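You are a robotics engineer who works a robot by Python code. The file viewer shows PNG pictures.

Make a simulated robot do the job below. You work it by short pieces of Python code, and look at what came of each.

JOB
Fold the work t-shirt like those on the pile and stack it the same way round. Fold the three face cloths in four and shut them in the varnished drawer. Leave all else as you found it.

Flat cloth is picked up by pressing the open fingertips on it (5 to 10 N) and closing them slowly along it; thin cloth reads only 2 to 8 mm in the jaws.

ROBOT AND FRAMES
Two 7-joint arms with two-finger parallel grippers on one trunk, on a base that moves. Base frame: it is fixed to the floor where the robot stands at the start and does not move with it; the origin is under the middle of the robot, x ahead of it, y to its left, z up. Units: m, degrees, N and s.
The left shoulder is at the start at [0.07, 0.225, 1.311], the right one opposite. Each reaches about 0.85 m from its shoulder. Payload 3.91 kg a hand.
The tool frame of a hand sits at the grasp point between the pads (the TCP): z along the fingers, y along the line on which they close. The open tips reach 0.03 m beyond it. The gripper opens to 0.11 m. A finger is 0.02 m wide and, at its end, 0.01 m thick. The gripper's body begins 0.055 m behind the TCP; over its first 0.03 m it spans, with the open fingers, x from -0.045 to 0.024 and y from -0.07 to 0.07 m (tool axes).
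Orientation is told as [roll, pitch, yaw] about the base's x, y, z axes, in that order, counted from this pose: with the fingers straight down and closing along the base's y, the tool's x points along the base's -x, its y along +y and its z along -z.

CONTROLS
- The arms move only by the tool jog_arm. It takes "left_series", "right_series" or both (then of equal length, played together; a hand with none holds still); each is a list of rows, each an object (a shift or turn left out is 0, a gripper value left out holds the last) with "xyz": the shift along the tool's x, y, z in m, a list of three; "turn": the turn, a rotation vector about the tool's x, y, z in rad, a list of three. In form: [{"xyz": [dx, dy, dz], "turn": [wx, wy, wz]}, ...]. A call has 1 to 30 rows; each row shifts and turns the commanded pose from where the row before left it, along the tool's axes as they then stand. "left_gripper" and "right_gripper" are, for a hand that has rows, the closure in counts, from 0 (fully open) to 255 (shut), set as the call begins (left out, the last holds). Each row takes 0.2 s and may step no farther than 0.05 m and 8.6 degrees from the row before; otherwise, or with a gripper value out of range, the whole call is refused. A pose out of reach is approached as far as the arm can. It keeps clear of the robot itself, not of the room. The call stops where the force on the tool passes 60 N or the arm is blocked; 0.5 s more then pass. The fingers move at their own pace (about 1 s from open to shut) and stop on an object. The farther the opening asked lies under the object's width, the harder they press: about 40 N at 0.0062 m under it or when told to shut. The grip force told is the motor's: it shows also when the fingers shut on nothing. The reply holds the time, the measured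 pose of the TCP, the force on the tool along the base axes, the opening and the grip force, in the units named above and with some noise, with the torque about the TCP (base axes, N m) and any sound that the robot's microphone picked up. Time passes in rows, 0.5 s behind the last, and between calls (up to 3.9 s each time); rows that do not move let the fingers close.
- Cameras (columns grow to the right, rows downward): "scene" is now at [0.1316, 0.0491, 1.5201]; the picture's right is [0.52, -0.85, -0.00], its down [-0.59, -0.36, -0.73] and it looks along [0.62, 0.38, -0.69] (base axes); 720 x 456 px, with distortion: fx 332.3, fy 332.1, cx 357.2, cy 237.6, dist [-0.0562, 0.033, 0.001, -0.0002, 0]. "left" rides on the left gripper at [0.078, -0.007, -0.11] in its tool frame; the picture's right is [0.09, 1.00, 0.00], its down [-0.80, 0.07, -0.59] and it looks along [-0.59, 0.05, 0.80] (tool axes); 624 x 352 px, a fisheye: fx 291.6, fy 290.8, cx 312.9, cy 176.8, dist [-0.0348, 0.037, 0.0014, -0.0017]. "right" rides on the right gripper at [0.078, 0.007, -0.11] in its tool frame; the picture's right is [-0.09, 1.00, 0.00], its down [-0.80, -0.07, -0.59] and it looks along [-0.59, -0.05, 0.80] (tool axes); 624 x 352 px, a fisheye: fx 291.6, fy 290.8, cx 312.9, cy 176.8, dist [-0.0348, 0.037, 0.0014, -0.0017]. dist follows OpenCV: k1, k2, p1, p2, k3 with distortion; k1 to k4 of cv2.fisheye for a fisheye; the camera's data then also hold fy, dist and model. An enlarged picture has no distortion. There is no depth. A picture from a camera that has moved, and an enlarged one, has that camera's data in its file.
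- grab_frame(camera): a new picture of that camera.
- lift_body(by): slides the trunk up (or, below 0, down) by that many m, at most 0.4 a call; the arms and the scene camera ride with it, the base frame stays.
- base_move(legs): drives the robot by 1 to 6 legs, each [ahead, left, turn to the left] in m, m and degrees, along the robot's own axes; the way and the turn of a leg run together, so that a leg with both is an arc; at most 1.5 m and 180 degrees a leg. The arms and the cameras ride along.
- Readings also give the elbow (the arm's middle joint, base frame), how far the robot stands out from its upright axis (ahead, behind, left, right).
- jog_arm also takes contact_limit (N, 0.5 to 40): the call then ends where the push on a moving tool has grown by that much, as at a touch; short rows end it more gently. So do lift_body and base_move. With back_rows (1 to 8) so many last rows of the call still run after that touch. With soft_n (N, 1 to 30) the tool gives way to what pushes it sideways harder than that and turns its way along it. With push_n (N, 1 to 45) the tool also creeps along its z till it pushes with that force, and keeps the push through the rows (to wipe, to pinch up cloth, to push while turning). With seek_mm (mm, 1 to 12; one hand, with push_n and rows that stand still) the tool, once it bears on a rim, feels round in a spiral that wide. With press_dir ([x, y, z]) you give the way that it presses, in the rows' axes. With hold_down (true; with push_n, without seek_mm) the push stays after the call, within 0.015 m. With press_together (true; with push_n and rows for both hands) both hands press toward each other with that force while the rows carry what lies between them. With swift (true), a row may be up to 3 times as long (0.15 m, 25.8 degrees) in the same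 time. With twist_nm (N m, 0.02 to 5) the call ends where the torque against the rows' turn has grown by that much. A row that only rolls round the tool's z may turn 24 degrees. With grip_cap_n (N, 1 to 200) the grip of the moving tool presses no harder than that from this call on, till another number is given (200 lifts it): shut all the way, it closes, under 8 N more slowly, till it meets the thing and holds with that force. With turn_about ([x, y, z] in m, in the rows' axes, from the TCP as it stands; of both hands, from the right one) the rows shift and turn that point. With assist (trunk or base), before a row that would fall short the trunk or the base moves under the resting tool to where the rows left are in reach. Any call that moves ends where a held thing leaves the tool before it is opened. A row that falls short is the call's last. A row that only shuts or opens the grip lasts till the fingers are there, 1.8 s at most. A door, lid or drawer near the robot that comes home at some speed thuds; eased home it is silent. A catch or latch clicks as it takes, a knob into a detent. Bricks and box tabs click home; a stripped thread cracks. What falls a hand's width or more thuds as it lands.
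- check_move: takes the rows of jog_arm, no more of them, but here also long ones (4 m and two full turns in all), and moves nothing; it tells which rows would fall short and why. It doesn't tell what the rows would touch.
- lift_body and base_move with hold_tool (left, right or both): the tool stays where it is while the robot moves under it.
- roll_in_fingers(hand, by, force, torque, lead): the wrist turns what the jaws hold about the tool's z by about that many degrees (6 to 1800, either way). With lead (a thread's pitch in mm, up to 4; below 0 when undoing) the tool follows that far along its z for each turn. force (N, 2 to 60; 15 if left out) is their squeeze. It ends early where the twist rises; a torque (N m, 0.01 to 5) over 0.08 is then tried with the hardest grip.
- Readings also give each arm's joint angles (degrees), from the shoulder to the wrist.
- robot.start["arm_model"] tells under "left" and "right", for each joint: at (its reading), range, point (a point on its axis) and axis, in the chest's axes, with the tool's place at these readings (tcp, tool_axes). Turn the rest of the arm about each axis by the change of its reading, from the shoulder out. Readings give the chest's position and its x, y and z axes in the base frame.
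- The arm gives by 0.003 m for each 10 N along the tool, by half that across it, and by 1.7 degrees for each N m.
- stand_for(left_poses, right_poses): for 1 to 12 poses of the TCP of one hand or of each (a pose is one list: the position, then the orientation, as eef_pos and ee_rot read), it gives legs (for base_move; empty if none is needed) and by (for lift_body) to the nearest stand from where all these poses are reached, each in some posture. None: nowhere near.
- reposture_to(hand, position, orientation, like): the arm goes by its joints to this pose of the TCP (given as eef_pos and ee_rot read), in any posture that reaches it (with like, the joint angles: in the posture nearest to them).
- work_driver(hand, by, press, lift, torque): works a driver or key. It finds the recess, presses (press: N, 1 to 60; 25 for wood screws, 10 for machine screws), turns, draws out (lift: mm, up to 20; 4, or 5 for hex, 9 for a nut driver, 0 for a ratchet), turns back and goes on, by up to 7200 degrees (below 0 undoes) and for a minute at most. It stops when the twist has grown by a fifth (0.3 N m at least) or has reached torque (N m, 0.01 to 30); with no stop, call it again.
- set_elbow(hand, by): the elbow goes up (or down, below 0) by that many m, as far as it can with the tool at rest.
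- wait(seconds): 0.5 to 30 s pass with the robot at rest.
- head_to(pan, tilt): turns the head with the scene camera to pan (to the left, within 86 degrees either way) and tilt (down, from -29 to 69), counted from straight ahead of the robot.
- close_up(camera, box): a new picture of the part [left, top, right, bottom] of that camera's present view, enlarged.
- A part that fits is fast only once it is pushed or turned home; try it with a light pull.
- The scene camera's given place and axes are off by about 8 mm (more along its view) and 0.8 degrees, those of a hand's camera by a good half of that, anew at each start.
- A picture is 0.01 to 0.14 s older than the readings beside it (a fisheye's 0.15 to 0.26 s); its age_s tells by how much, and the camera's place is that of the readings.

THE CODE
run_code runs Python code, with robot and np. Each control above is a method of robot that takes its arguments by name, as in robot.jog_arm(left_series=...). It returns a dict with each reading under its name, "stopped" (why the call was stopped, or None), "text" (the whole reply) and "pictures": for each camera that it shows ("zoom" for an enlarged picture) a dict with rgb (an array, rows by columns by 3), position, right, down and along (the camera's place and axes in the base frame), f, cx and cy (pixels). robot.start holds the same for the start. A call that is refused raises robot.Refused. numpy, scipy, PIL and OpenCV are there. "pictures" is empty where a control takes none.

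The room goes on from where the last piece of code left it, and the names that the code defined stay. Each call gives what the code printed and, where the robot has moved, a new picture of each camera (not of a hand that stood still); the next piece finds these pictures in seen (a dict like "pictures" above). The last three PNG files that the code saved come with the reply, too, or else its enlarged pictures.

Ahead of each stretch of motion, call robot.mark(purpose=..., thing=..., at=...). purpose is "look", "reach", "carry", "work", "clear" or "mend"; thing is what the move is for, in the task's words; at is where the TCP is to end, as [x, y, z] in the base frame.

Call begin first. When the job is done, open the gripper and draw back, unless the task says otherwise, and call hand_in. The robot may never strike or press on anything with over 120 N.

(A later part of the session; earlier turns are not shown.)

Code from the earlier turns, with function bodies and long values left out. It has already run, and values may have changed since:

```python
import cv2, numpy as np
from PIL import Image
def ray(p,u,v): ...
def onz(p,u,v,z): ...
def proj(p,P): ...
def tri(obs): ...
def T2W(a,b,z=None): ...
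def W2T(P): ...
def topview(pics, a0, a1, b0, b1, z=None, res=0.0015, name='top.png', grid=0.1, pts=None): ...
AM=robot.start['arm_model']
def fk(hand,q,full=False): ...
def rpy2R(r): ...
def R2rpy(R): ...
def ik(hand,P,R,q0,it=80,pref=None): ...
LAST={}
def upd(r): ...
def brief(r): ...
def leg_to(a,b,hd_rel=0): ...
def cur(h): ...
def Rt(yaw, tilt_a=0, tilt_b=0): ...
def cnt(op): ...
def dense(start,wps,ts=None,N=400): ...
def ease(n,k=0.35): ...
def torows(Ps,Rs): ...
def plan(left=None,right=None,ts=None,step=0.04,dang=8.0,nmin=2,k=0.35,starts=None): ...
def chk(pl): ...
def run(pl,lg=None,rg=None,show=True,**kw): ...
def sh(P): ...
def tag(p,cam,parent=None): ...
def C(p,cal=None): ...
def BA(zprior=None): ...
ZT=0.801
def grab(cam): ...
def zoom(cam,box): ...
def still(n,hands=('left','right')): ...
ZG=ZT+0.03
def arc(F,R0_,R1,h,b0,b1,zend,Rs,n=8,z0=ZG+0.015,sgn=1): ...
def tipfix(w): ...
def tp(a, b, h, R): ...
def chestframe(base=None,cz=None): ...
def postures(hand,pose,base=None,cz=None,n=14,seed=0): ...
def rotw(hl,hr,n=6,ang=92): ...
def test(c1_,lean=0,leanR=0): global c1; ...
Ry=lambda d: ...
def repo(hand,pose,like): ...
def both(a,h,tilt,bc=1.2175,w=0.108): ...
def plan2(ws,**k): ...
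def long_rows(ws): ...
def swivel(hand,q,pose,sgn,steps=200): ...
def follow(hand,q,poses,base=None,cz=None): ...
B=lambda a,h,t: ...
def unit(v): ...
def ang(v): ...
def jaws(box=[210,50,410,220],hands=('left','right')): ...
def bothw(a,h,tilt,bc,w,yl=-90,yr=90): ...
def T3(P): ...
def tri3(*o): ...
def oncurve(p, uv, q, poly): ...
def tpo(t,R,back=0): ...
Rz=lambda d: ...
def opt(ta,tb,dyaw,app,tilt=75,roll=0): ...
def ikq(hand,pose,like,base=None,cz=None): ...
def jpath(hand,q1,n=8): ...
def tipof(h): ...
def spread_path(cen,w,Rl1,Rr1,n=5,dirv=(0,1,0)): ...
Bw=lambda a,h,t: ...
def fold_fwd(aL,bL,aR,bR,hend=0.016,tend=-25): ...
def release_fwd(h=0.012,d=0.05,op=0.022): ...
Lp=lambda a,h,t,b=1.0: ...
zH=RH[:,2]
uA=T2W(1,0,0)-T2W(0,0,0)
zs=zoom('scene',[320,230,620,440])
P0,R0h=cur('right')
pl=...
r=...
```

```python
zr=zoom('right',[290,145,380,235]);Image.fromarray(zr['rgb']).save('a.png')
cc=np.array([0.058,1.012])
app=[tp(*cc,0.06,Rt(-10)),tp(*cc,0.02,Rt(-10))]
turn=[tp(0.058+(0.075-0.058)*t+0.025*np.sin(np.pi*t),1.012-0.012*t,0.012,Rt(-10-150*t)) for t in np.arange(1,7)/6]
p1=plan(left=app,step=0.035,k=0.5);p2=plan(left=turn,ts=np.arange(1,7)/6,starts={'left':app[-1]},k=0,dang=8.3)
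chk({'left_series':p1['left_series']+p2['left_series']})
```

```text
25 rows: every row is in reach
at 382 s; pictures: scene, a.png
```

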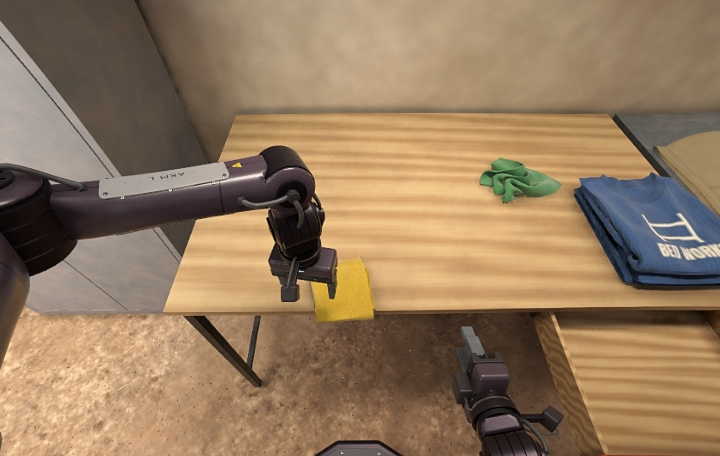

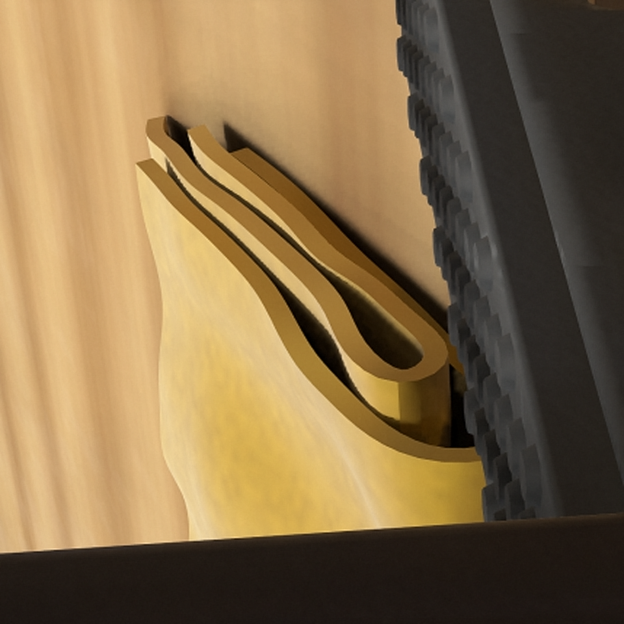

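```python
r=run(p1,show=False)
r=run(still(4,('left',)),push_n=5)
hh=tipof('left')[2]
turn=[tp(0.058+(0.075-0.058)*t+0.025*np.sin(np.pi*t),1.012-0.012*t,hh,Rt(-10-150*t)) for t in np.arange(1,7)/6]
r=run(plan(left=turn,ts=np.arange(1,7)/6,k=0.2,dang=8.3),push_n=5)
zs=zoom('scene',[300,235,420,345]);topview([zs],-0.08,0.2,0.87,1.14,z=0.808,res=0.0005,name='a.png',grid=0.02);
zr=zoom('right',[290,145,390,235]);Image.fromarray(zr['rgb']).save('b.png')
```

```text
t 384.6 stopped None
  left ab [0.0585 1.0109] z 0.8491 rot [0.3, -0.2, -1.0] F [1.4, -1.4, 2.0] open 0.0795 gf 0.0 q [76.2, 8.5, -107.9, 63.3, -66.1, -3.9, 136.3]
  right ab [-0.1308  0.7772] z 0.9139 rot [-65.1, -0.3, 99.1] F [-2.8, -1.2, 3.6] open 0.0406 gf 0.1 q [-40.1, 43.0, -40.5, 126.7, 51.1, -12.1, -74.2]
  base ab [-0.4553  0.9741] hd 8.8 chest z 1.3089 out [0.57, 0.26, 0.33, 0.5]
   ["left joints allow a turn about the tool's z of: [330.0, -50.0]"]
t 389.5 stopped None
  left ab [0.0756 0.9998] z 0.8434 rot [0.1, -0.4, -151.1] F [2.1, -1.4, 4.2] open 0.0792 gf 0.1 q [90.2, -4.7, -141.3, 62.7, -41.9, 21.4, 7.0]
  right ab [-0.1309  0.777 ] z 0.914 rot [-65.1, -0.3, 99.1] F [-2.5, -1.6, 2.9] open 0.0406 gf 0.0 q [-40.1, 43.0, -40.5, 126.7, 51.1, -12.2, -74.3]
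  base ab [-0.4553  0.9742] hd 8.8 chest z 1.3089 out [0.63, 0.26, 0.28, 0.5]
   ["left joints allow a turn about the tool's z of: [180.0, -290.0]"]
at 389 s; pictures: scene, left, a.png, b.png
```

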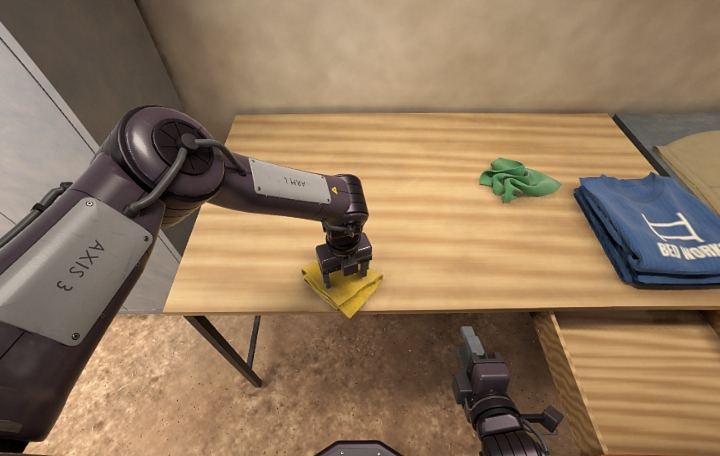

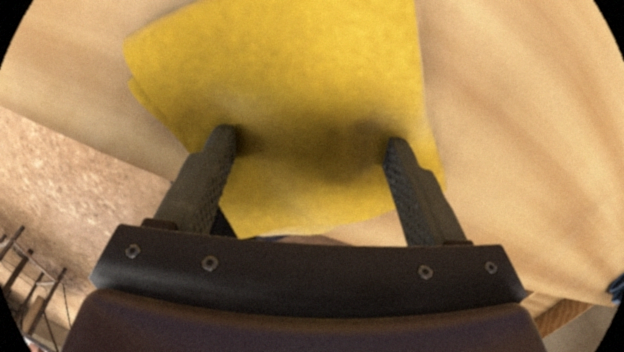

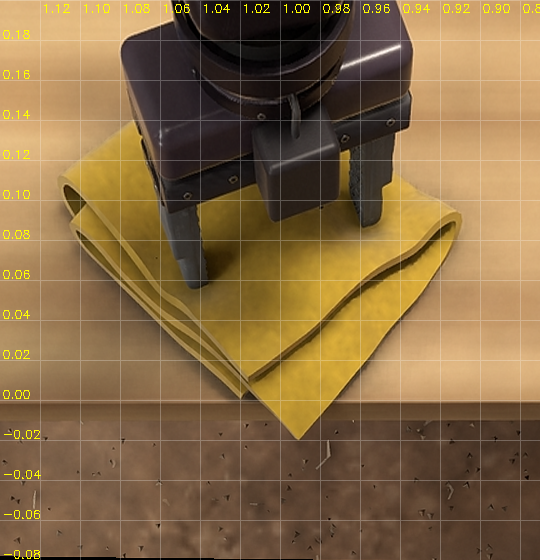

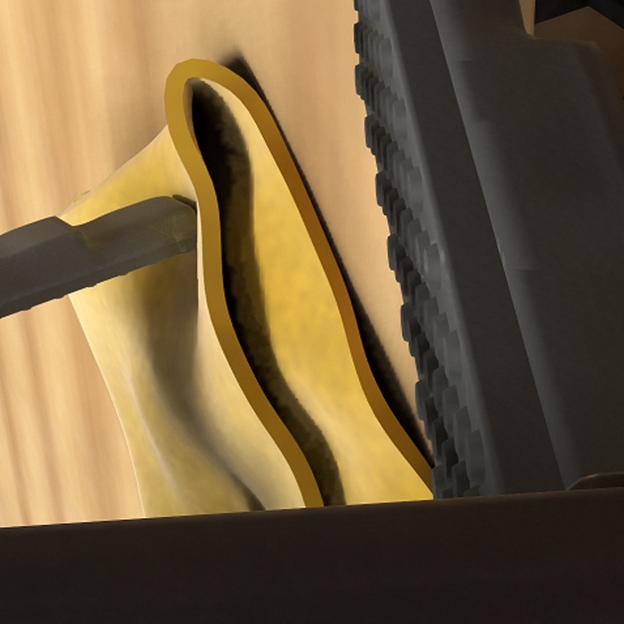

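```python
tl=tipof('left');Rl=cur('left')[1]
r=run(plan(left=[tp(tl[0]-0.012,tl[1],tl[2]-0.001,Rl)],nmin=3),show=False)
RG=Rz(22)@Rt(90,tilt_a=85);gt=np.array([-0.008,0.997,0.002])
wl=[tp(0.064,1.0,0.05,Rl),tp(0.06,1.12,0.12,Rt(-110,tilt_a=10)),tp(0.05,1.2,0.16,Rt(-90,tilt_a=20))]
wr=[tp(-0.10,0.83,0.08,Rz(5)@Rt(90,tilt_a=70)),tp(-0.08,0.93,0.025,Rz(18)@Rt(90,tilt_a=80)),tpo(gt,RG,0.045)]
pl=plan(left=wl,right=wr,ts=[0.25,0.7,1],step=0.04,k=0.3)
r=robot.check_move(left_series=pl['left_series']+[dict(xyz=[0,0,0])],right_series=pl['right_series']+[dict(xyz=[0,0,0.045])]);print(len(pl['left_series']),r['text'])
if 'every row is in reach' in r['text']:
    robot.mark(purpose="reach", thing="yellow face cloth: the jutting corner", at=tpo(gt,RG)[0].tolist())
    r=run(pl,rg=cnt(0.045))
    zs=zoom('scene',[300,235,420,345]);topview([zs],-0.08,0.2,0.87,1.14,z=0.804,res=0.0005,name='a.png',grid=0.02);
    zr=zoom('right',[230,40,400,210]);Image.fromarray(zr['rgb']).save('b.png')
```

```text
19 every row is in reach
t 395.2 stopped None
  left ab [0.0367 1.2004] z 0.9856 rot [20.1, -0.3, -80.8] F [2.3, -1.7, -1.8] open 0.0795 gf 0.0 q [102.2, 53.6, -119.4, 113.5, -58.0, -17.9, 56.4]
  right ab [-0.0768  0.969 ] z 0.8096 rot [-84.7, 0.1, 120.9] F [-4.7, -0.9, 2.9] open 0.0446 gf 0.0 q [-14.1, 16.0, -54.2, 80.5, 36.6, 21.4, -74.4]
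  base ab [-0.4553  0.9742] hd 8.8 chest z 1.3091 out [0.55, 0.26, 0.53, 0.37]
   ["left joints allow a turn about the tool's z of: [230.0, -120.0]", "right joints allow a turn about the tool's z of: [180.0, -120.0]"]
at 395 s; pictures: scene, right, left, a.png, b.png
```

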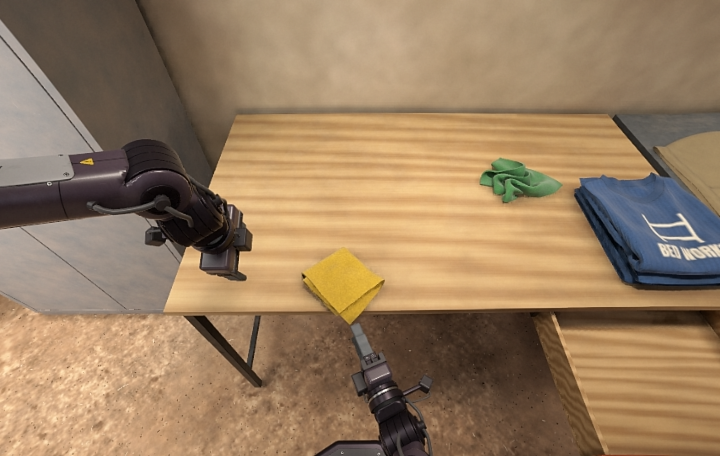

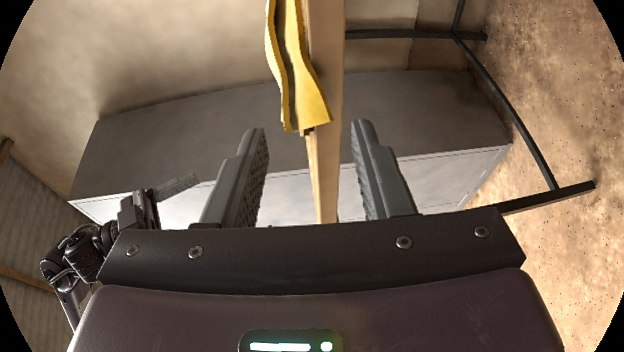

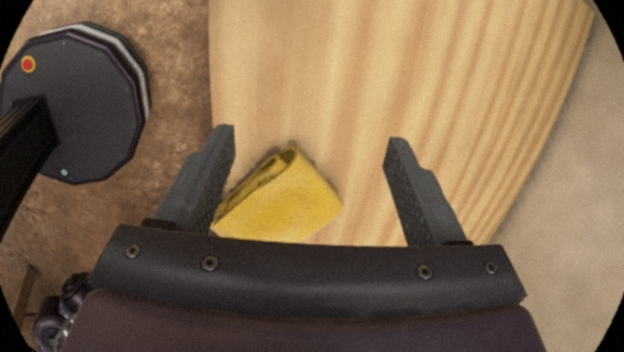

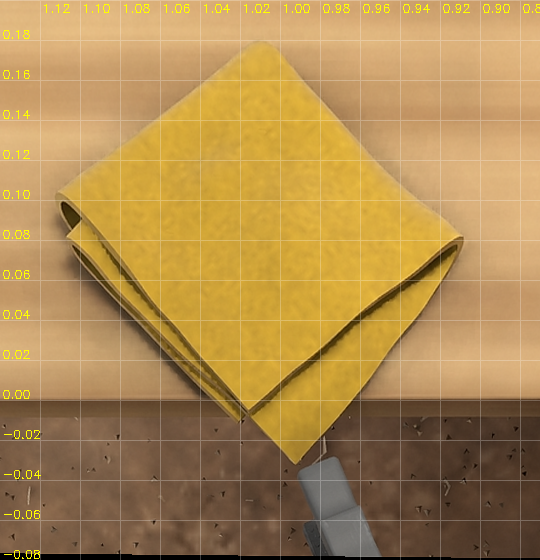

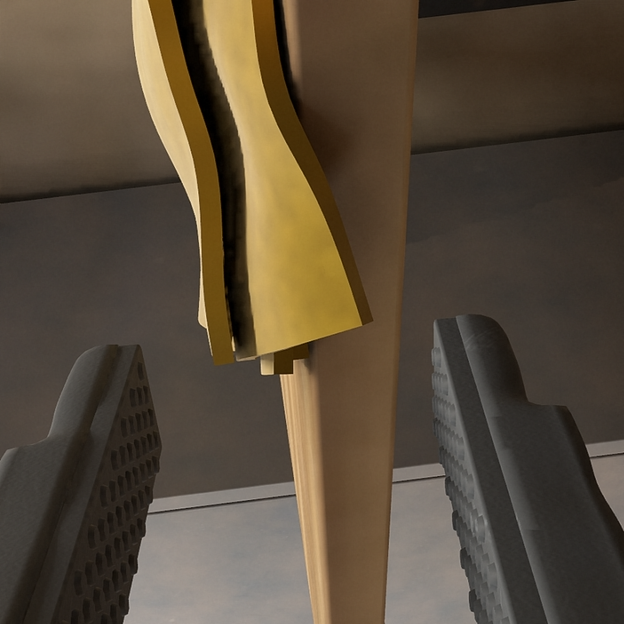

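```python
gt=np.array([-0.009,0.994,0.002])
r=run(plan(right=[tpo(gt,RG)],step=0.015,k=0.6),show=False)
r=run(still(5,('right',)),rg=255,grip_cap_n=25)
robot.mark(purpose="mend", thing="yellow face cloth: lift it by one corner so it hangs open", at=T2W(0.13,0.93,ZT+0.43).tolist())
wr=[tp(-0.005,0.993,0.05,Rz(20)@Rt(90,tilt_a=80)),tp(0.05,0.97,0.22,Rz(10)@Rt(90,tilt_a=62)),tp(0.14,0.935,0.42,Rt(90,tilt_a=48))]
pl=plan(right=wr,step=0.028,k=0.6)
r=robot.check_move(**pl);print(len(pl['right_series']),r['text'])
if 'every row is in reach' in r['text'] and LAST['right_opening']<0.006:
    r=run(pl);upd(robot.wait(seconds=3))
    zs=zoom('scene',[300,90,480,300]);zr=zoom('right',[260,10,540,230]);Image.fromarray(zs['rgb']).save('a.png');Image.fromarray(zr['rgb']).save('b.png')
```

```text
t 399.2 stopped None
  left ab [0.0367 1.2005] z 0.9855 rot [20.1, -0.3, -80.8] F [2.5, -1.5, -1.6] open 0.0795 gf 0.0 q [102.2, 53.6, -119.4, 113.5, -58.0, -17.9, 56.4]
  right ab [-0.0374  0.9828] z 0.8055 rot [-85.1, 0.2, 120.9] F [-3.1, -1.5, 1.4] open 0.003 gf 24.4 q [-8.8, 12.0, -53.1, 74.7, 34.3, 20.7, -73.6]
  base ab [-0.4553  0.9742] hd 8.8 chest z 1.3091 out [0.55, 0.26, 0.53, 0.35]
   ["right joints allow a turn about the tool's z of: [150.0, -130.0]"]
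27 every row is in reach
t 406.5 stopped None
  left ab [0.0368 1.2004] z 0.9856 rot [20.1, -0.3, -80.8] F [2.5, -1.5, 0.1] open 0.0795 gf 0.0 q [102.4, 53.8, -119.4, 113.9, -58.2, -18.0, 56.6]
  right ab [0.1171 0.9341] z 1.2419 rot [-48.1, -0.1, 99.0] F [-2.1, -0.6, 0.9] open 0.0026 gf 24.5 q [55.8, 13.3, -53.0, 109.0, 49.1, -108.8, -84.5]
  base ab [-0.4553  0.9742] hd 8.8 chest z 1.3086 out [0.6, 0.26, 0.54, 0.35]
   ["right joints allow a turn about the tool's z of: [30.0, -140.0]"]
at 410 s; pictures: scene, right, a.png, b.png
```

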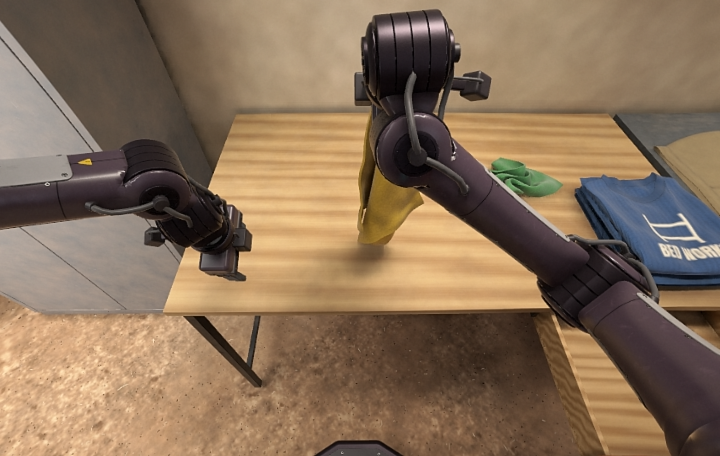

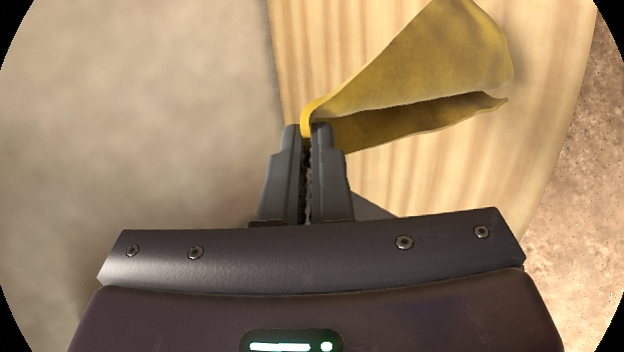

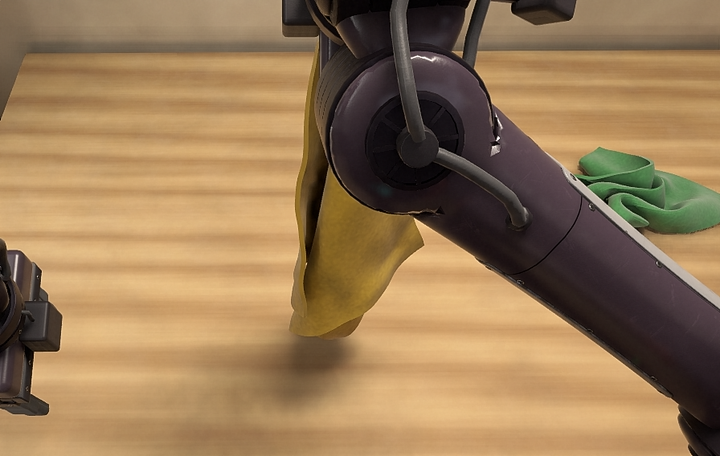

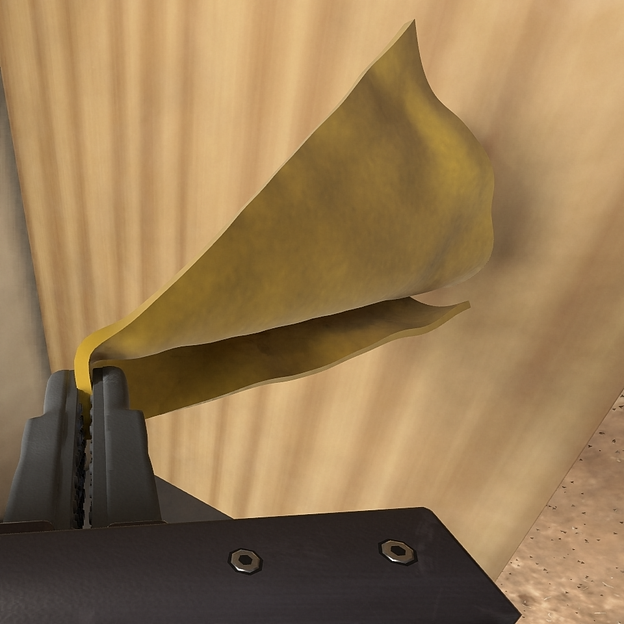

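```python
zs=zoom('scene',[335,175,435,255]);zr=zoom('right',[440,50,530,140]);zr2=zoom('right',[400,0,490,60])
Image.fromarray(zs['rgb']).save('a.png');Image.fromarray(np.hstack([zr['rgb'],zr2['rgb']])).save('b.png')
```

```text
at 415 s; pictures: a.png, b.png
```

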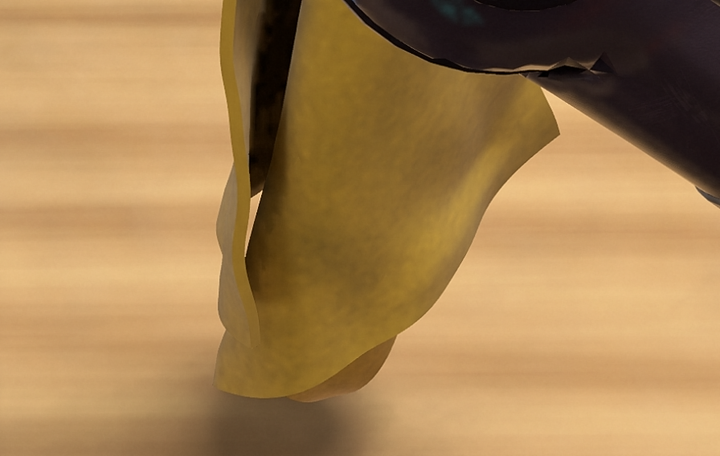

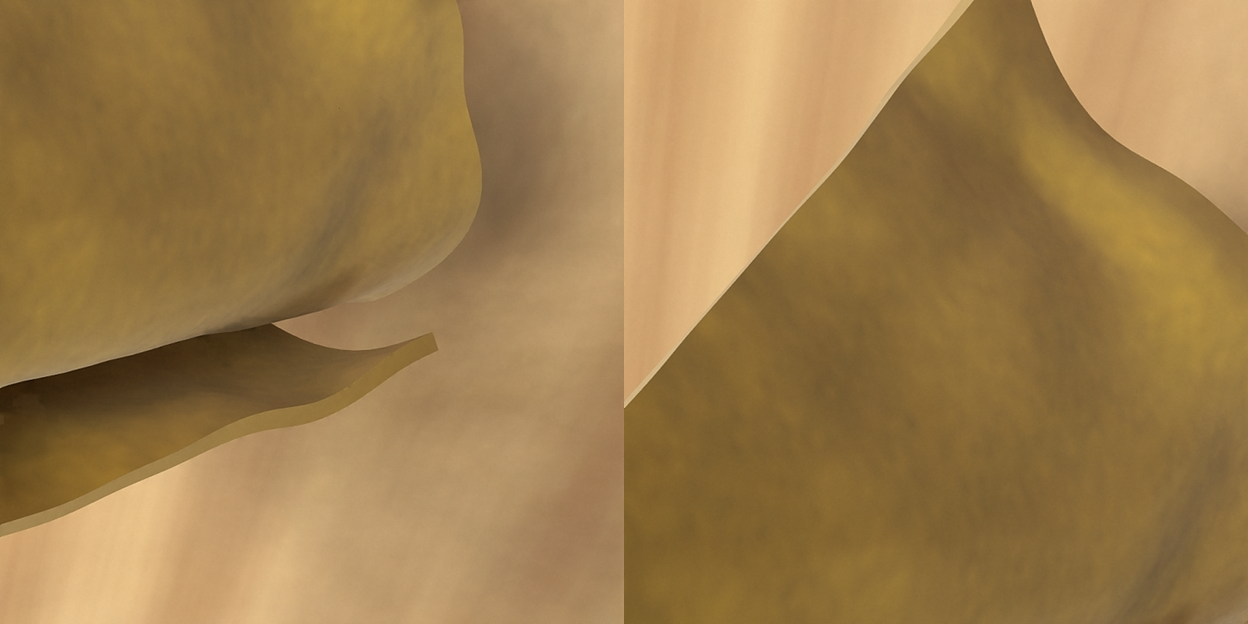

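```python
PA=tri3((zs,255,345),(zr,436,342))
poly=[(436,342),(390,370),(340,405),(280,418),(220,440),(120,485),(0,530)]
for uv in[(243,290),(240,220),(238,150),(228,50)]:oncurve(zs,uv,zr,poly)
print('lower edge');pl2=[(432,335),(390,345),(350,350),(310,343),(272,325)]
for uv in[(235,338),(222,318)]:oncurve(zs,uv,zr,pl2)
print('hem of lobe');pl3=[(463,100),(475,150),(482,190),(470,235),(440,265),(400,290),(360,302)]
for uv in[(420,320),(340,372),(270,398),(220,390)]:oncurve(zs,uv,zr,pl3)
print(tipof('right'))
```

```text
[0.0797 0.957  0.1822] err [0.0012 0.0012]
   [0.0844 0.9606 0.2057] err 0.0001
   [0.0925 0.9619 0.2323] err 0.0
   [0.1001 0.9628 0.2577] err 0.0
   [0.1119 0.9663 0.2906] err 0.0001
lower edge
   [0.089  0.9627 0.1731] err 0.0
   [0.102  0.9671 0.1683] err 0.0
hem of lobe
   [0.0874 0.9041 0.1897] err 0.0062
   [0.0961 0.9232 0.1431] err 0.0
   [0.0904 0.9491 0.1349] err 0.0
   [0.1049 0.9674 0.1205] err 0.0
[0.14   0.9343 0.42  ]
at 415 s; pictures: none, as the robot has not moved
```

```python
RA=Rz(4)@Rt(0,tilt_a=77);gtip=np.array([0.104,0.971,0.195]);pre=tpo(gtip,RA,0.07)
q1,e,er=ikq('left',pre,[8,14,-72,112,72,-30,-8]);print(q1.round(0),e);jpath('left',q1)
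try:
    robot.mark(purpose="reach", thing="yellow face cloth: the hanging corner", at=tpo(gtip,RA)[0].tolist())
    ok=True
except Exception as ex: print(ex)
```

```text
[  8.   6. -71. 104.  79. -25.  -9.] 3.14368079704203e-16
   0.0 tip [0.0439 1.1991 0.1582] elbow [0.25 0.45 0.03]
   0.14 tip [0.0417 1.0536 0.1358] elbow [ 0.28  0.43 -0.01]
   0.29 tip [0.0207 0.9205 0.1521] elbow [ 0.3   0.4  -0.06]
   0.43 tip [0.0036 0.8248 0.2023] elbow [ 0.3   0.37 -0.12]
   0.57 tip [0.0083 0.7845 0.2622] elbow [ 0.27  0.34 -0.18]
   0.71 tip [0.0338 0.8041 0.2973] elbow [ 0.23  0.31 -0.23]
   0.86 tip [0.0556 0.8726 0.2807] elbow [ 0.18  0.27 -0.27]
   1.0 tip [0.0359 0.9663 0.2107] elbow [ 0.12  0.24 -0.3 ]
at 415 s; pictures: none, as the robot has not moved
```

```python
for via in[tp(0.08,1.1,0.19,Rt(-45,tilt_a=50)),tp(0.06,1.08,0.2,Rt(-20,tilt_a=45))]:
    pl=plan(left=[via,pre],step=0.045,k=0.3)
    print(len(pl['left_series']),robot.check_move(left_series=pl['left_series']+[dict(xyz=[0,0,0.035])]*2)['text'])
for pose in[tp(0.12,1.18,0.17,Rt(-70,tilt_a=50)),tp(0.10,1.15,0.17,Rt(-60,tilt_a=40)),tp(0.15,1.15,0.17,Rt(-60,tilt_a=55))]:
    fp,fr=dense(cur('left'),[pose]);ss=np.linspace(0,1,8)
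    q,e,er=follow('left',LAST['left_joint angles'],list(zip(fp(ss),fr(ss).as_matrix())))
    tr=swivel('left',q,pose,1);print(q.round(0),round(e,3),len(tr),tr[-1][0].round(0),tr[-1][1].round(2))
```

```text
18 every row is in reach
19 every row is in reach
[  93.   56. -123.  115.  -21.  -48.   55.] 0.0 92 [  -4.  -22.    4.  115.   17.  -57. -105.] [ 0.07  0.12 -0.28]
[  94.   49. -116.  114.  -46.  -41.   84.] 0.0 117 [   4.  -23.   -6.  113.   58.  -64. -124.] [ 0.1   0.11 -0.28]
[  89.   49. -122.  110.  -14.  -52.   62.] 0.0 84 [ -2. -23.   2. 109.  16. -49. -92.] [ 0.07  0.12 -0.28]
at 415 s; pictures: scene
```

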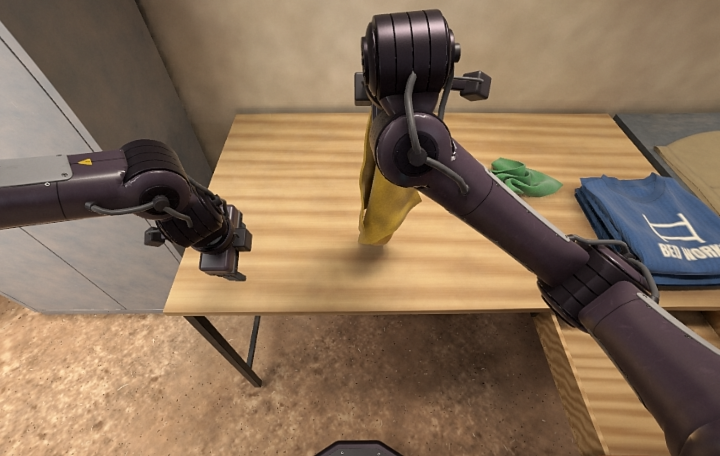

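```python
pl=plan(left=[tp(0.05,1.1,0.19,Rt(-45,tilt_a=50)),pre],step=0.045,k=0.4)
r=run(pl,lg=cnt(0.035))
zs=zoom('scene',[325,175,425,275]);zl=zoom('left',[220,20,420,190]);zr=zoom('right',[440,50,530,140]);Image.fromarray(zs['rgb']).save('a.png');Image.fromarray(np.hstack([zl['rgb'],zr['rgb']])).save('b.png')
print(proj(zs,PA),proj(zl,PA),proj(zr,PA))
```

```text
t 419.8 stopped None
  left ab [0.0066 0.9644] z 1.0185 rot [1.1, -76.7, 11.8] F [1.9, 0.0, -6.5] open 0.0353 gf 0.0 q [75.4, 14.6, -116.4, 111.5, -25.6, -104.1, 141.7]
  right ab [0.1177 0.9329] z 1.2409 rot [-48.1, -0.2, 99.0] F [-1.8, 0.4, 2.0] open 0.0026 gf 24.8 q [55.6, 13.3, -53.1, 108.8, 49.1, -108.5, -84.5]
  base ab [-0.4553  0.9742] hd 8.8 chest z 1.3097 out [0.6, 0.26, 0.35, 0.35]
   ["left joints allow a turn about the tool's z of: [110.0, -70.0]"]
[[316.9408 275.9858]] [[237.9925 272.4066]] [[439.5678 341.7959]]
at 420 s; pictures: scene, left, a.png, b.png
```

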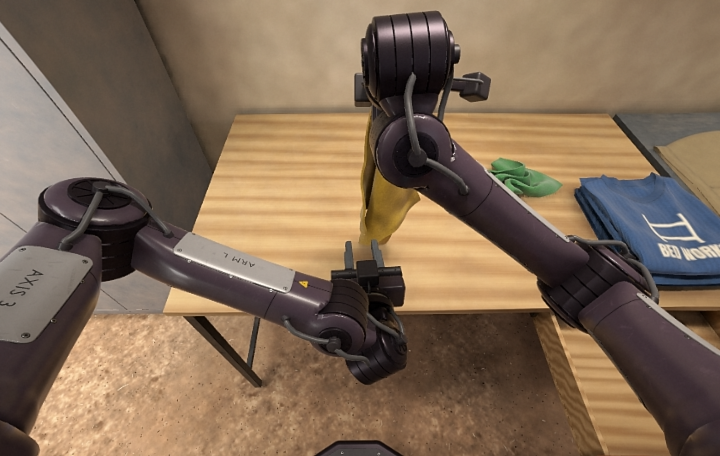

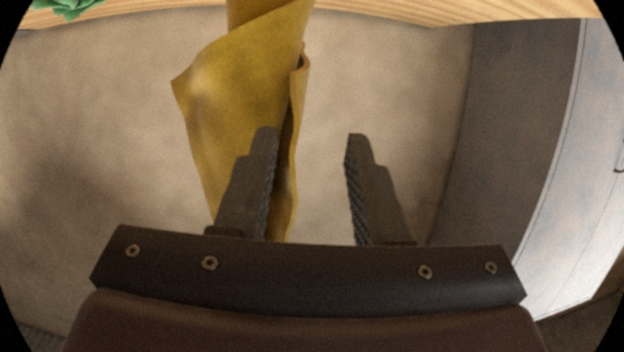

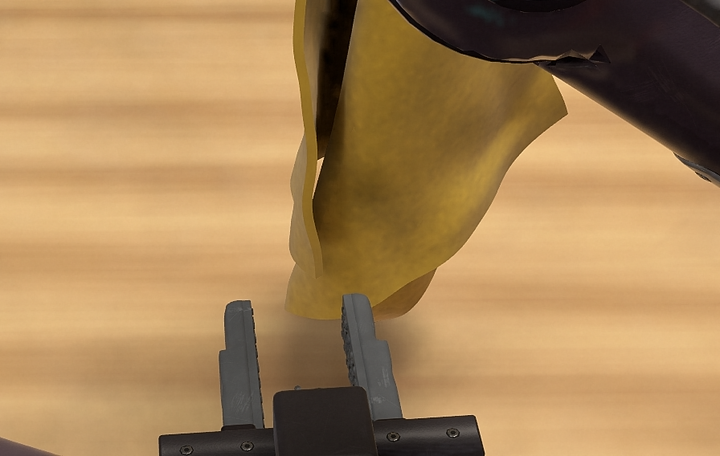

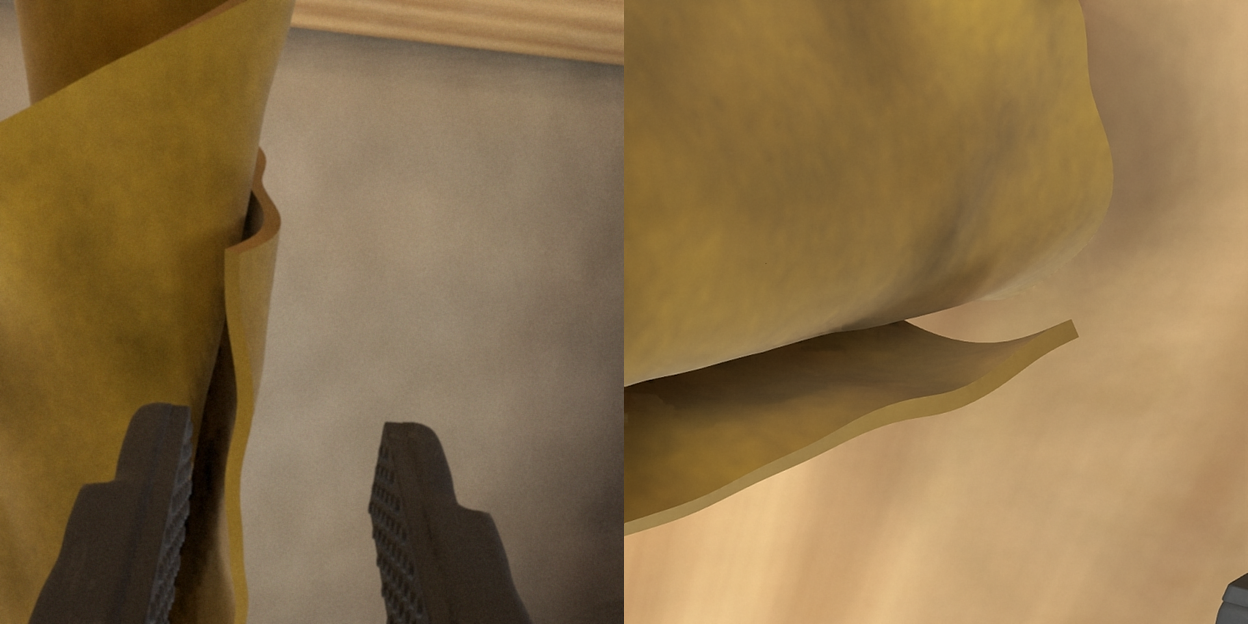

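```python
gtip=np.array([0.103,0.967,0.194])
pl=plan(left=[tpo(gtip,RA,0.04),tpo(gtip,RA)],step=0.016,k=0.5,nmin=6)
r=run(pl,show=False)
zl=zoom('left',[220,60,420,230])
r=run(still(5,('left',)),lg=255,grip_cap_n=25)
zs=zoom('scene',[325,175,425,275]);zl2=zoom('left',[220,60,420,230]);Image.fromarray(zs['rgb']).save('a.png');Image.fromarray(np.hstack([zl['rgb'],zl2['rgb']])).save('b.png')
print(np.linalg.norm(tipof('left')-tipof('right')))
```

```text
t 424.5 stopped None
  left ab [0.0738 0.9648] z 1.0015 rot [-1.0, -77.1, 13.9] F [1.6, -0.8, -6.4] open 0.003 gf 24.3 q [80.6, 11.6, -120.8, 100.6, -24.1, -92.6, 145.5]
  right ab [0.1177 0.9329] z 1.2409 rot [-48.1, -0.2, 99.0] F [-1.9, 0.6, 2.0] open 0.0026 gf 24.4 q [55.6, 13.3, -53.1, 108.9, 49.1, -108.6, -84.5]
  base ab [-0.4553  0.9742] hd 8.8 chest z 1.3097 out [0.6, 0.26, 0.34, 0.35]
   ["left joints allow a turn about the tool's z of: [150.0, -110.0]"]
0.23157539745119723
at 425 s; pictures: scene, left, a.png, b.png
```

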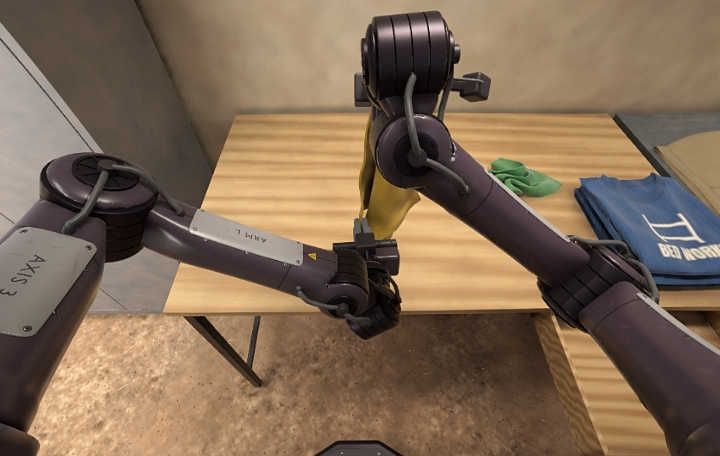

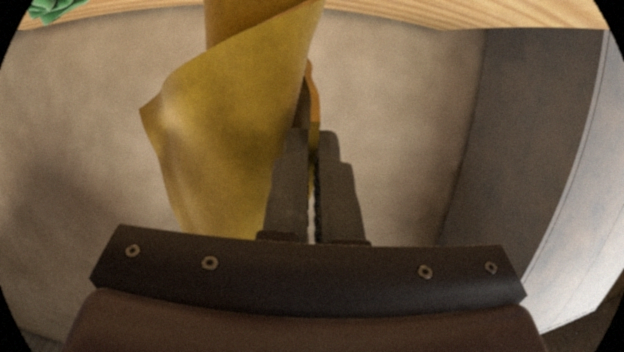

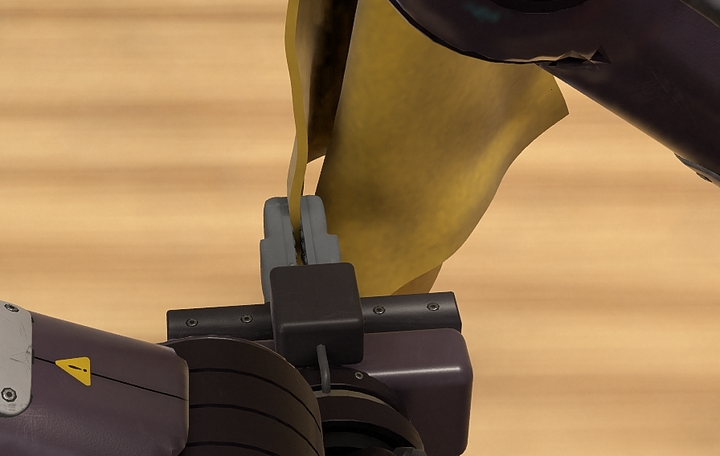

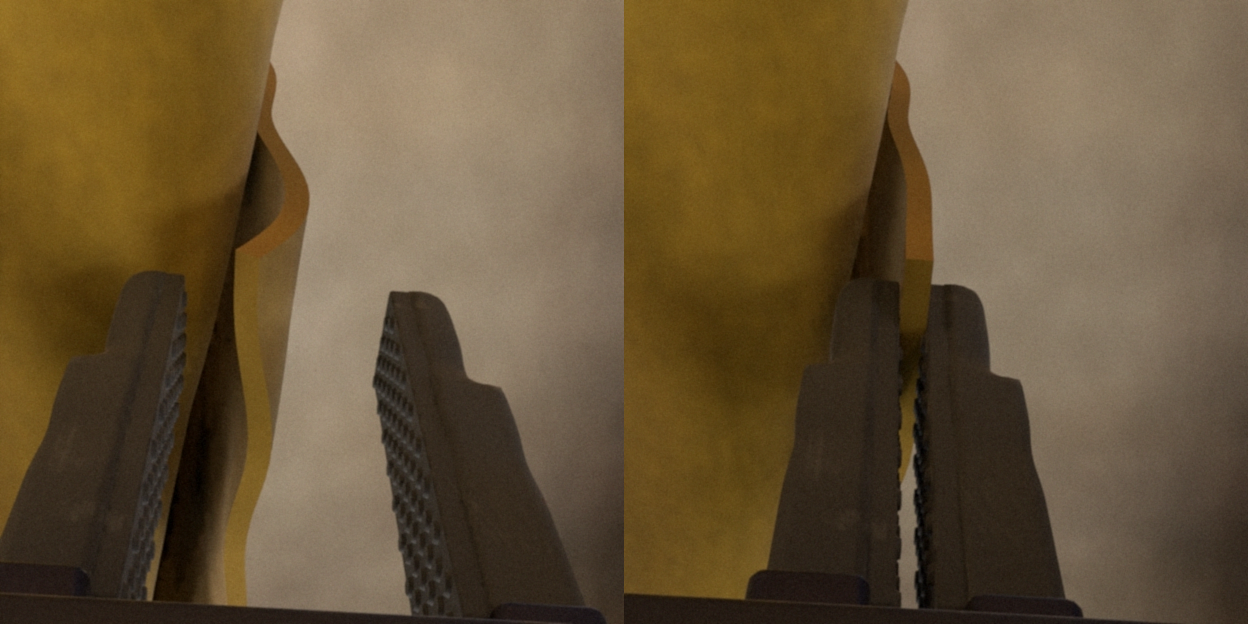

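```python
def RLf(t,lean=0): return Rt(-90,tilt_a=t)@Ry(-lean)
def RRf(t,lean=0): return Rt(90,tilt_a=t)@Ry(-lean)
print(RLf(0,20)[:,2],RRf(0,20)[:,2])
ws=spread_path((0.17,0.975,0.31),0.236,RLf(42),RRf(42,32))
pl=plan2(ws,ts=np.arange(1,6)/5,step=0.025,dang=6,k=0.6)
r=robot.check_move(**pl);print(len(pl['left_series']),r['text'])
if 'every row is in reach' in r['text']:
    robot.mark(purpose="work", thing="yellow face cloth: spread it", at=ws[-1][0][0].tolist())
    r=run(pl)
    r=robot.base_move(legs=[leg_to(-0.30,0.975)]);brief(r)
    zs=zoom('scene',[270,120,470,300]);Image.fromarray(zs['rgb']).save('a.png')
```

```text
[ 0.0534 -0.3378 -0.9397] [-0.0534  0.3378 -0.9397]
26 right hand would fall short: row 21, 25 (row 21: the arm would meet the robot's body; short by 0.005 m and 1.0 degrees; another posture of the arm reaches the last pose; with assist the robot looks for a place from which the rows are in reach)
at 425 s; pictures: scene
```

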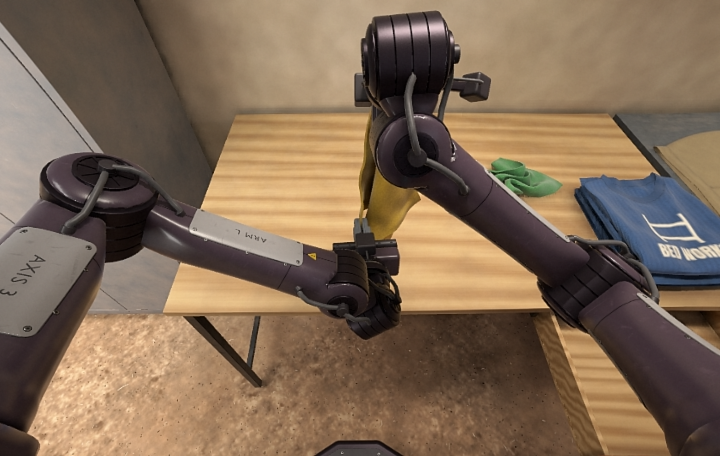

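```python
for LEAN in (26,20,12):
    ws=spread_path((0.17,0.965,0.31),0.236,RLf(42),RRf(42,LEAN))
    pl=plan2(ws,ts=np.arange(1,6)/5,step=0.025,dang=6,k=0.6)
    r=robot.check_move(**pl);print(LEAN,len(pl['left_series']),r['text'])
    if 'every row is in reach' in r['text']:break
if 'every row is in reach' in r['text']:
    robot.mark(purpose="work", thing="yellow face cloth: spread it", at=ws[-1][0][0].tolist())
    r=run(pl)
    r=robot.base_move(legs=[leg_to(-0.30,0.975)]);brief(r)
    zs=zoom('scene',[270,120,470,300]);Image.fromarray(zs['rgb']).save('a.png')
```

```text
26 26 every row is in reach
t 431.4 stopped None
  left ab [0.1491 1.0831] z 1.1334 rot [42.0, -0.1, -80.9] F [2.0, -3.4, -3.7] open 0.003 gf 24.7 q [122.9, 26.9, -124.8, 105.1, -53.8, -17.7, 75.4]
  right ab [0.1516 0.8346] z 1.1321 rot [-44.9, -19.1, 117.1] F [-3.9, 2.2, -0.4] open 0.0026 gf 24.7 q [34.3, -13.1, -2.6, 99.8, 80.8, -103.0, -170.0]
  base ab [-0.4553  0.9742] hd 8.8 chest z 1.3092 out [0.64, 0.26, 0.42, 0.29]
   ["left joints allow a turn about the tool's z of: [260.0, -110.0]", "right joints allow a turn about the tool's z of: [100.0, 0.0]"]
t 433.7 stopped None
  left ab [0.3056 1.0858] z 1.1327 rot [42.0, -0.1, -80.7] F [2.1, -3.5, -3.1] open 0.003 gf 24.6 q [122.8, 26.8, -124.8, 105.0, -53.8, -17.7, 75.4]
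  right ab [0.309  0.8372] z 1.1313 rot [-44.9, -19.2, 117.3] F [-3.2, 0.9, -0.1] open 0.0026 gf 24.6 q [34.3, -13.3, -2.4, 99.8, 80.8, -102.9, -170.0]
  base ab [-0.299   0.9742] hd 8.8 chest z 1.3092 out [0.64, 0.26, 0.42, 0.29]
at 434 s; pictures: scene, right, left, a.png
```

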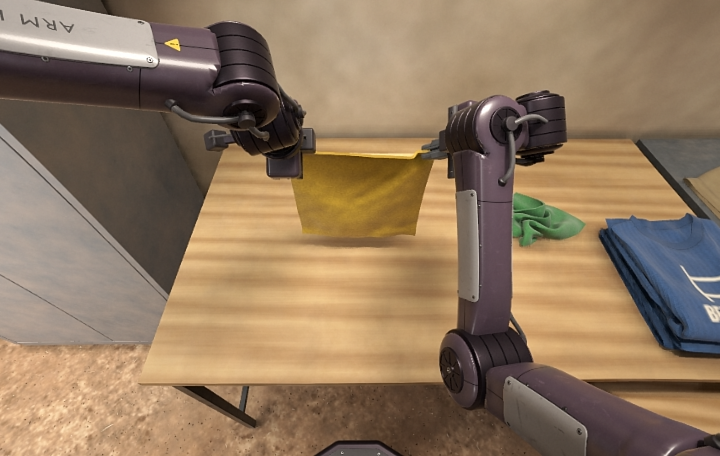

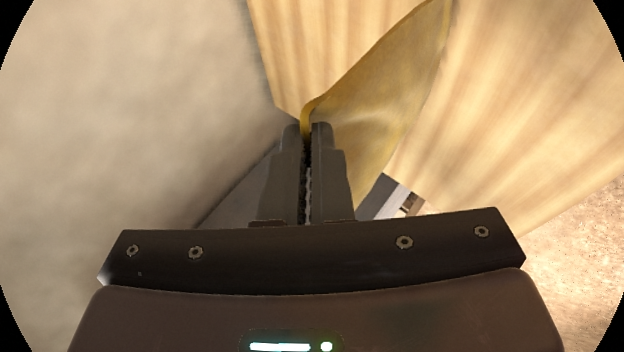

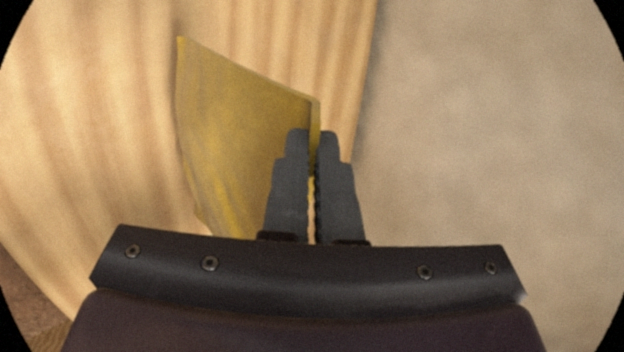

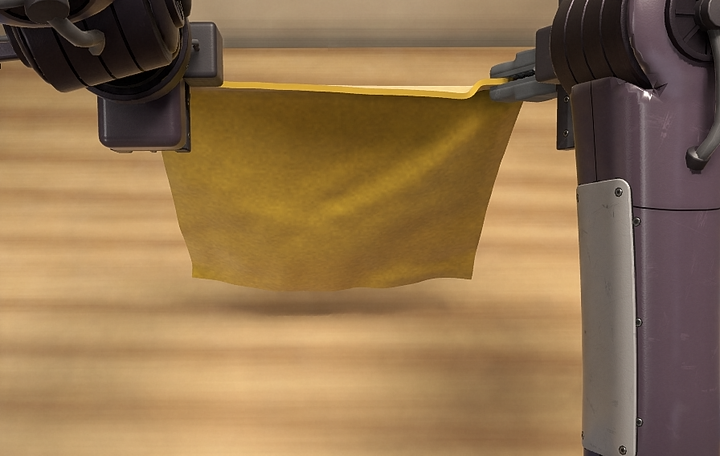

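```python
p=grab('scene');Image.fromarray(p['rgb']).resize((1440,912),Image.LANCZOS).save('a.png')
Image.fromarray(np.hstack([grab('left')['rgb'],grab('right')['rgb']])).save('b.png')
print(tipof('left'),tipof('right'))
```

```text
[0.3257 1.0859 0.3094] [0.3269 0.8505 0.3102]
at 438 s; pictures: a.png, b.png
```

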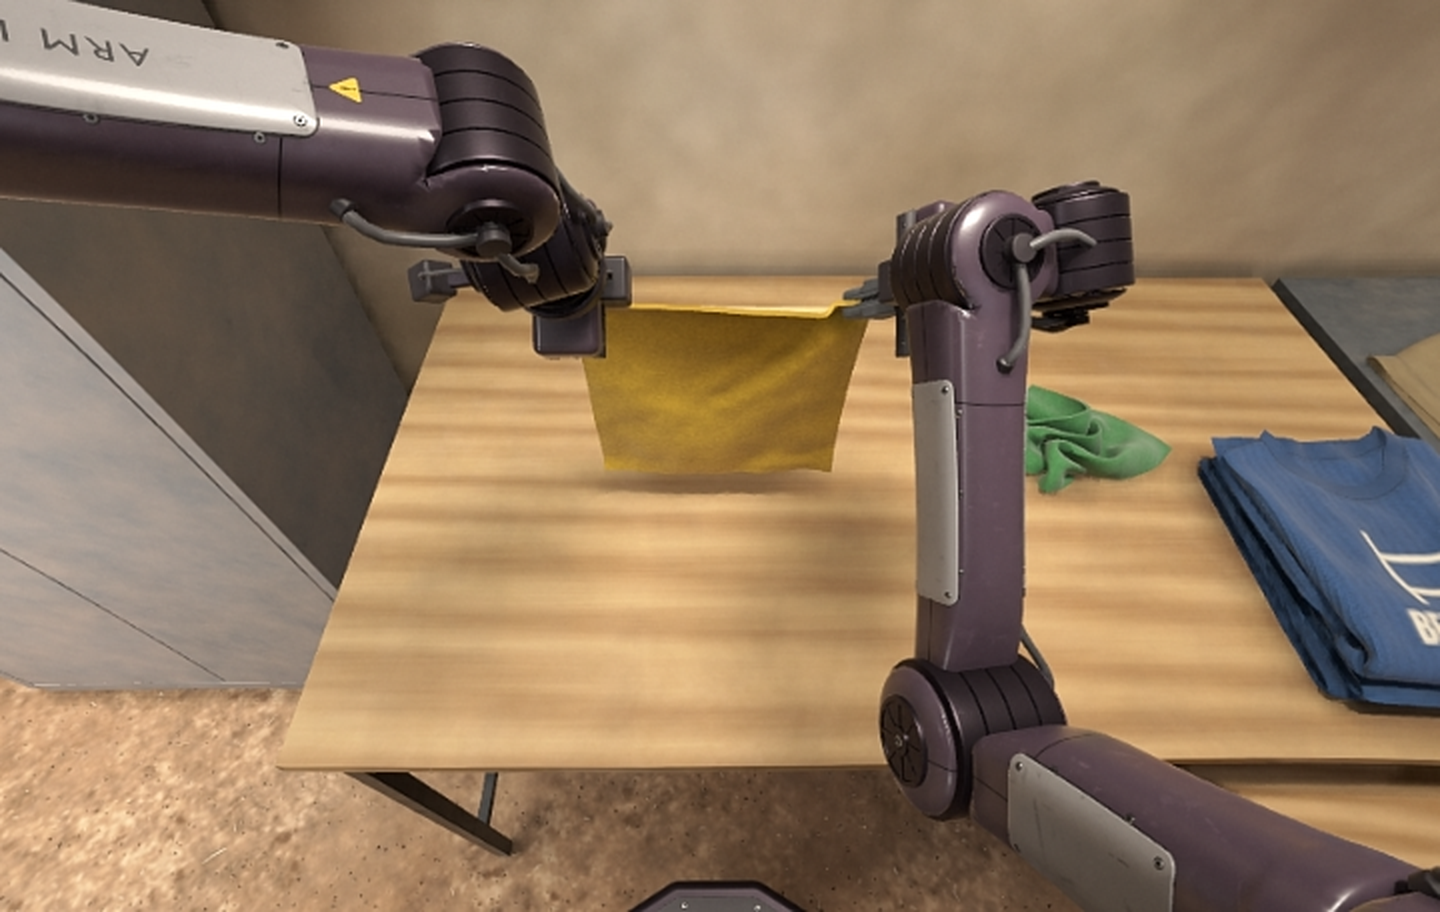

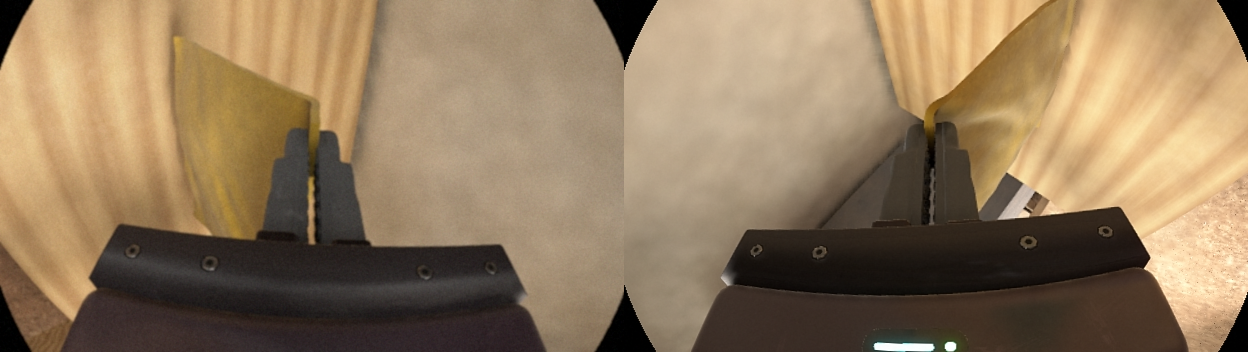

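```python
def laypath(a0,bL,bR,leanR=(26,26,22,20,20),leanL=(0,0,0,0,0),aend=0.05):
    ws=[]
    for (a,h,t),lr,ll in zip([(a0,0.272,42),(a0-0.04,0.245,38),(a0-0.115,0.19,32),(a0-0.2,0.115,28),(aend,0.105,18)],leanR,leanL):
        ws.append((tp(a,bL,h,RLf(t,ll)),tp(a,bR,h,RRf(t,lr))))
    return ws
for lr in [(26,26,22,20,20),(24,20,16,14,14),(20,14,8,4,0)]:
    ws=laypath(0.326,1.086,0.852,lr)
    pl=plan2(ws,step=0.03,k=0.25);chk(pl)
print(LAST['left_joint angles'],LAST['right_joint angles'])
print(AM['left']['range'])
```

```text
16 rows: right hand would fall short: row 1, 2 (row 1: the arm would meet the robot's body; short by 0.019 m and 0.0 degrees; another posture of the arm reaches the last pose; with assist the robot looks for a place from which the rows are in reach)
16 rows: right hand would fall short: row 1, 2 (row 1: the arm would meet the robot's body; short by 0.018 m and 1.0 degrees; another posture of the arm reaches the last pose; with assist the robot looks for a place from which the rows are in reach)
16 rows: right hand would fall short: row 1, 2 (row 1: the arm would meet the robot's body; short by 0.011 m and 1.0 degrees; another posture of the arm reaches the last pose; with assist the robot looks for a place from which the rows are in reach)
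[122.8, 26.8, -124.8, 105.0, -53.8, -17.7, 75.4] [34.3, -13.3, -2.4, 99.8, 80.8, -102.9, -170.0]
[[-66.0, 170.0], [-23.0, 147.0], [-147.0, 147.0], [2.0, 144.0], [-84.0, 84.0], [-115.0, 115.0], [-172.0, 172.0]]
at 438 s; pictures: scene
```

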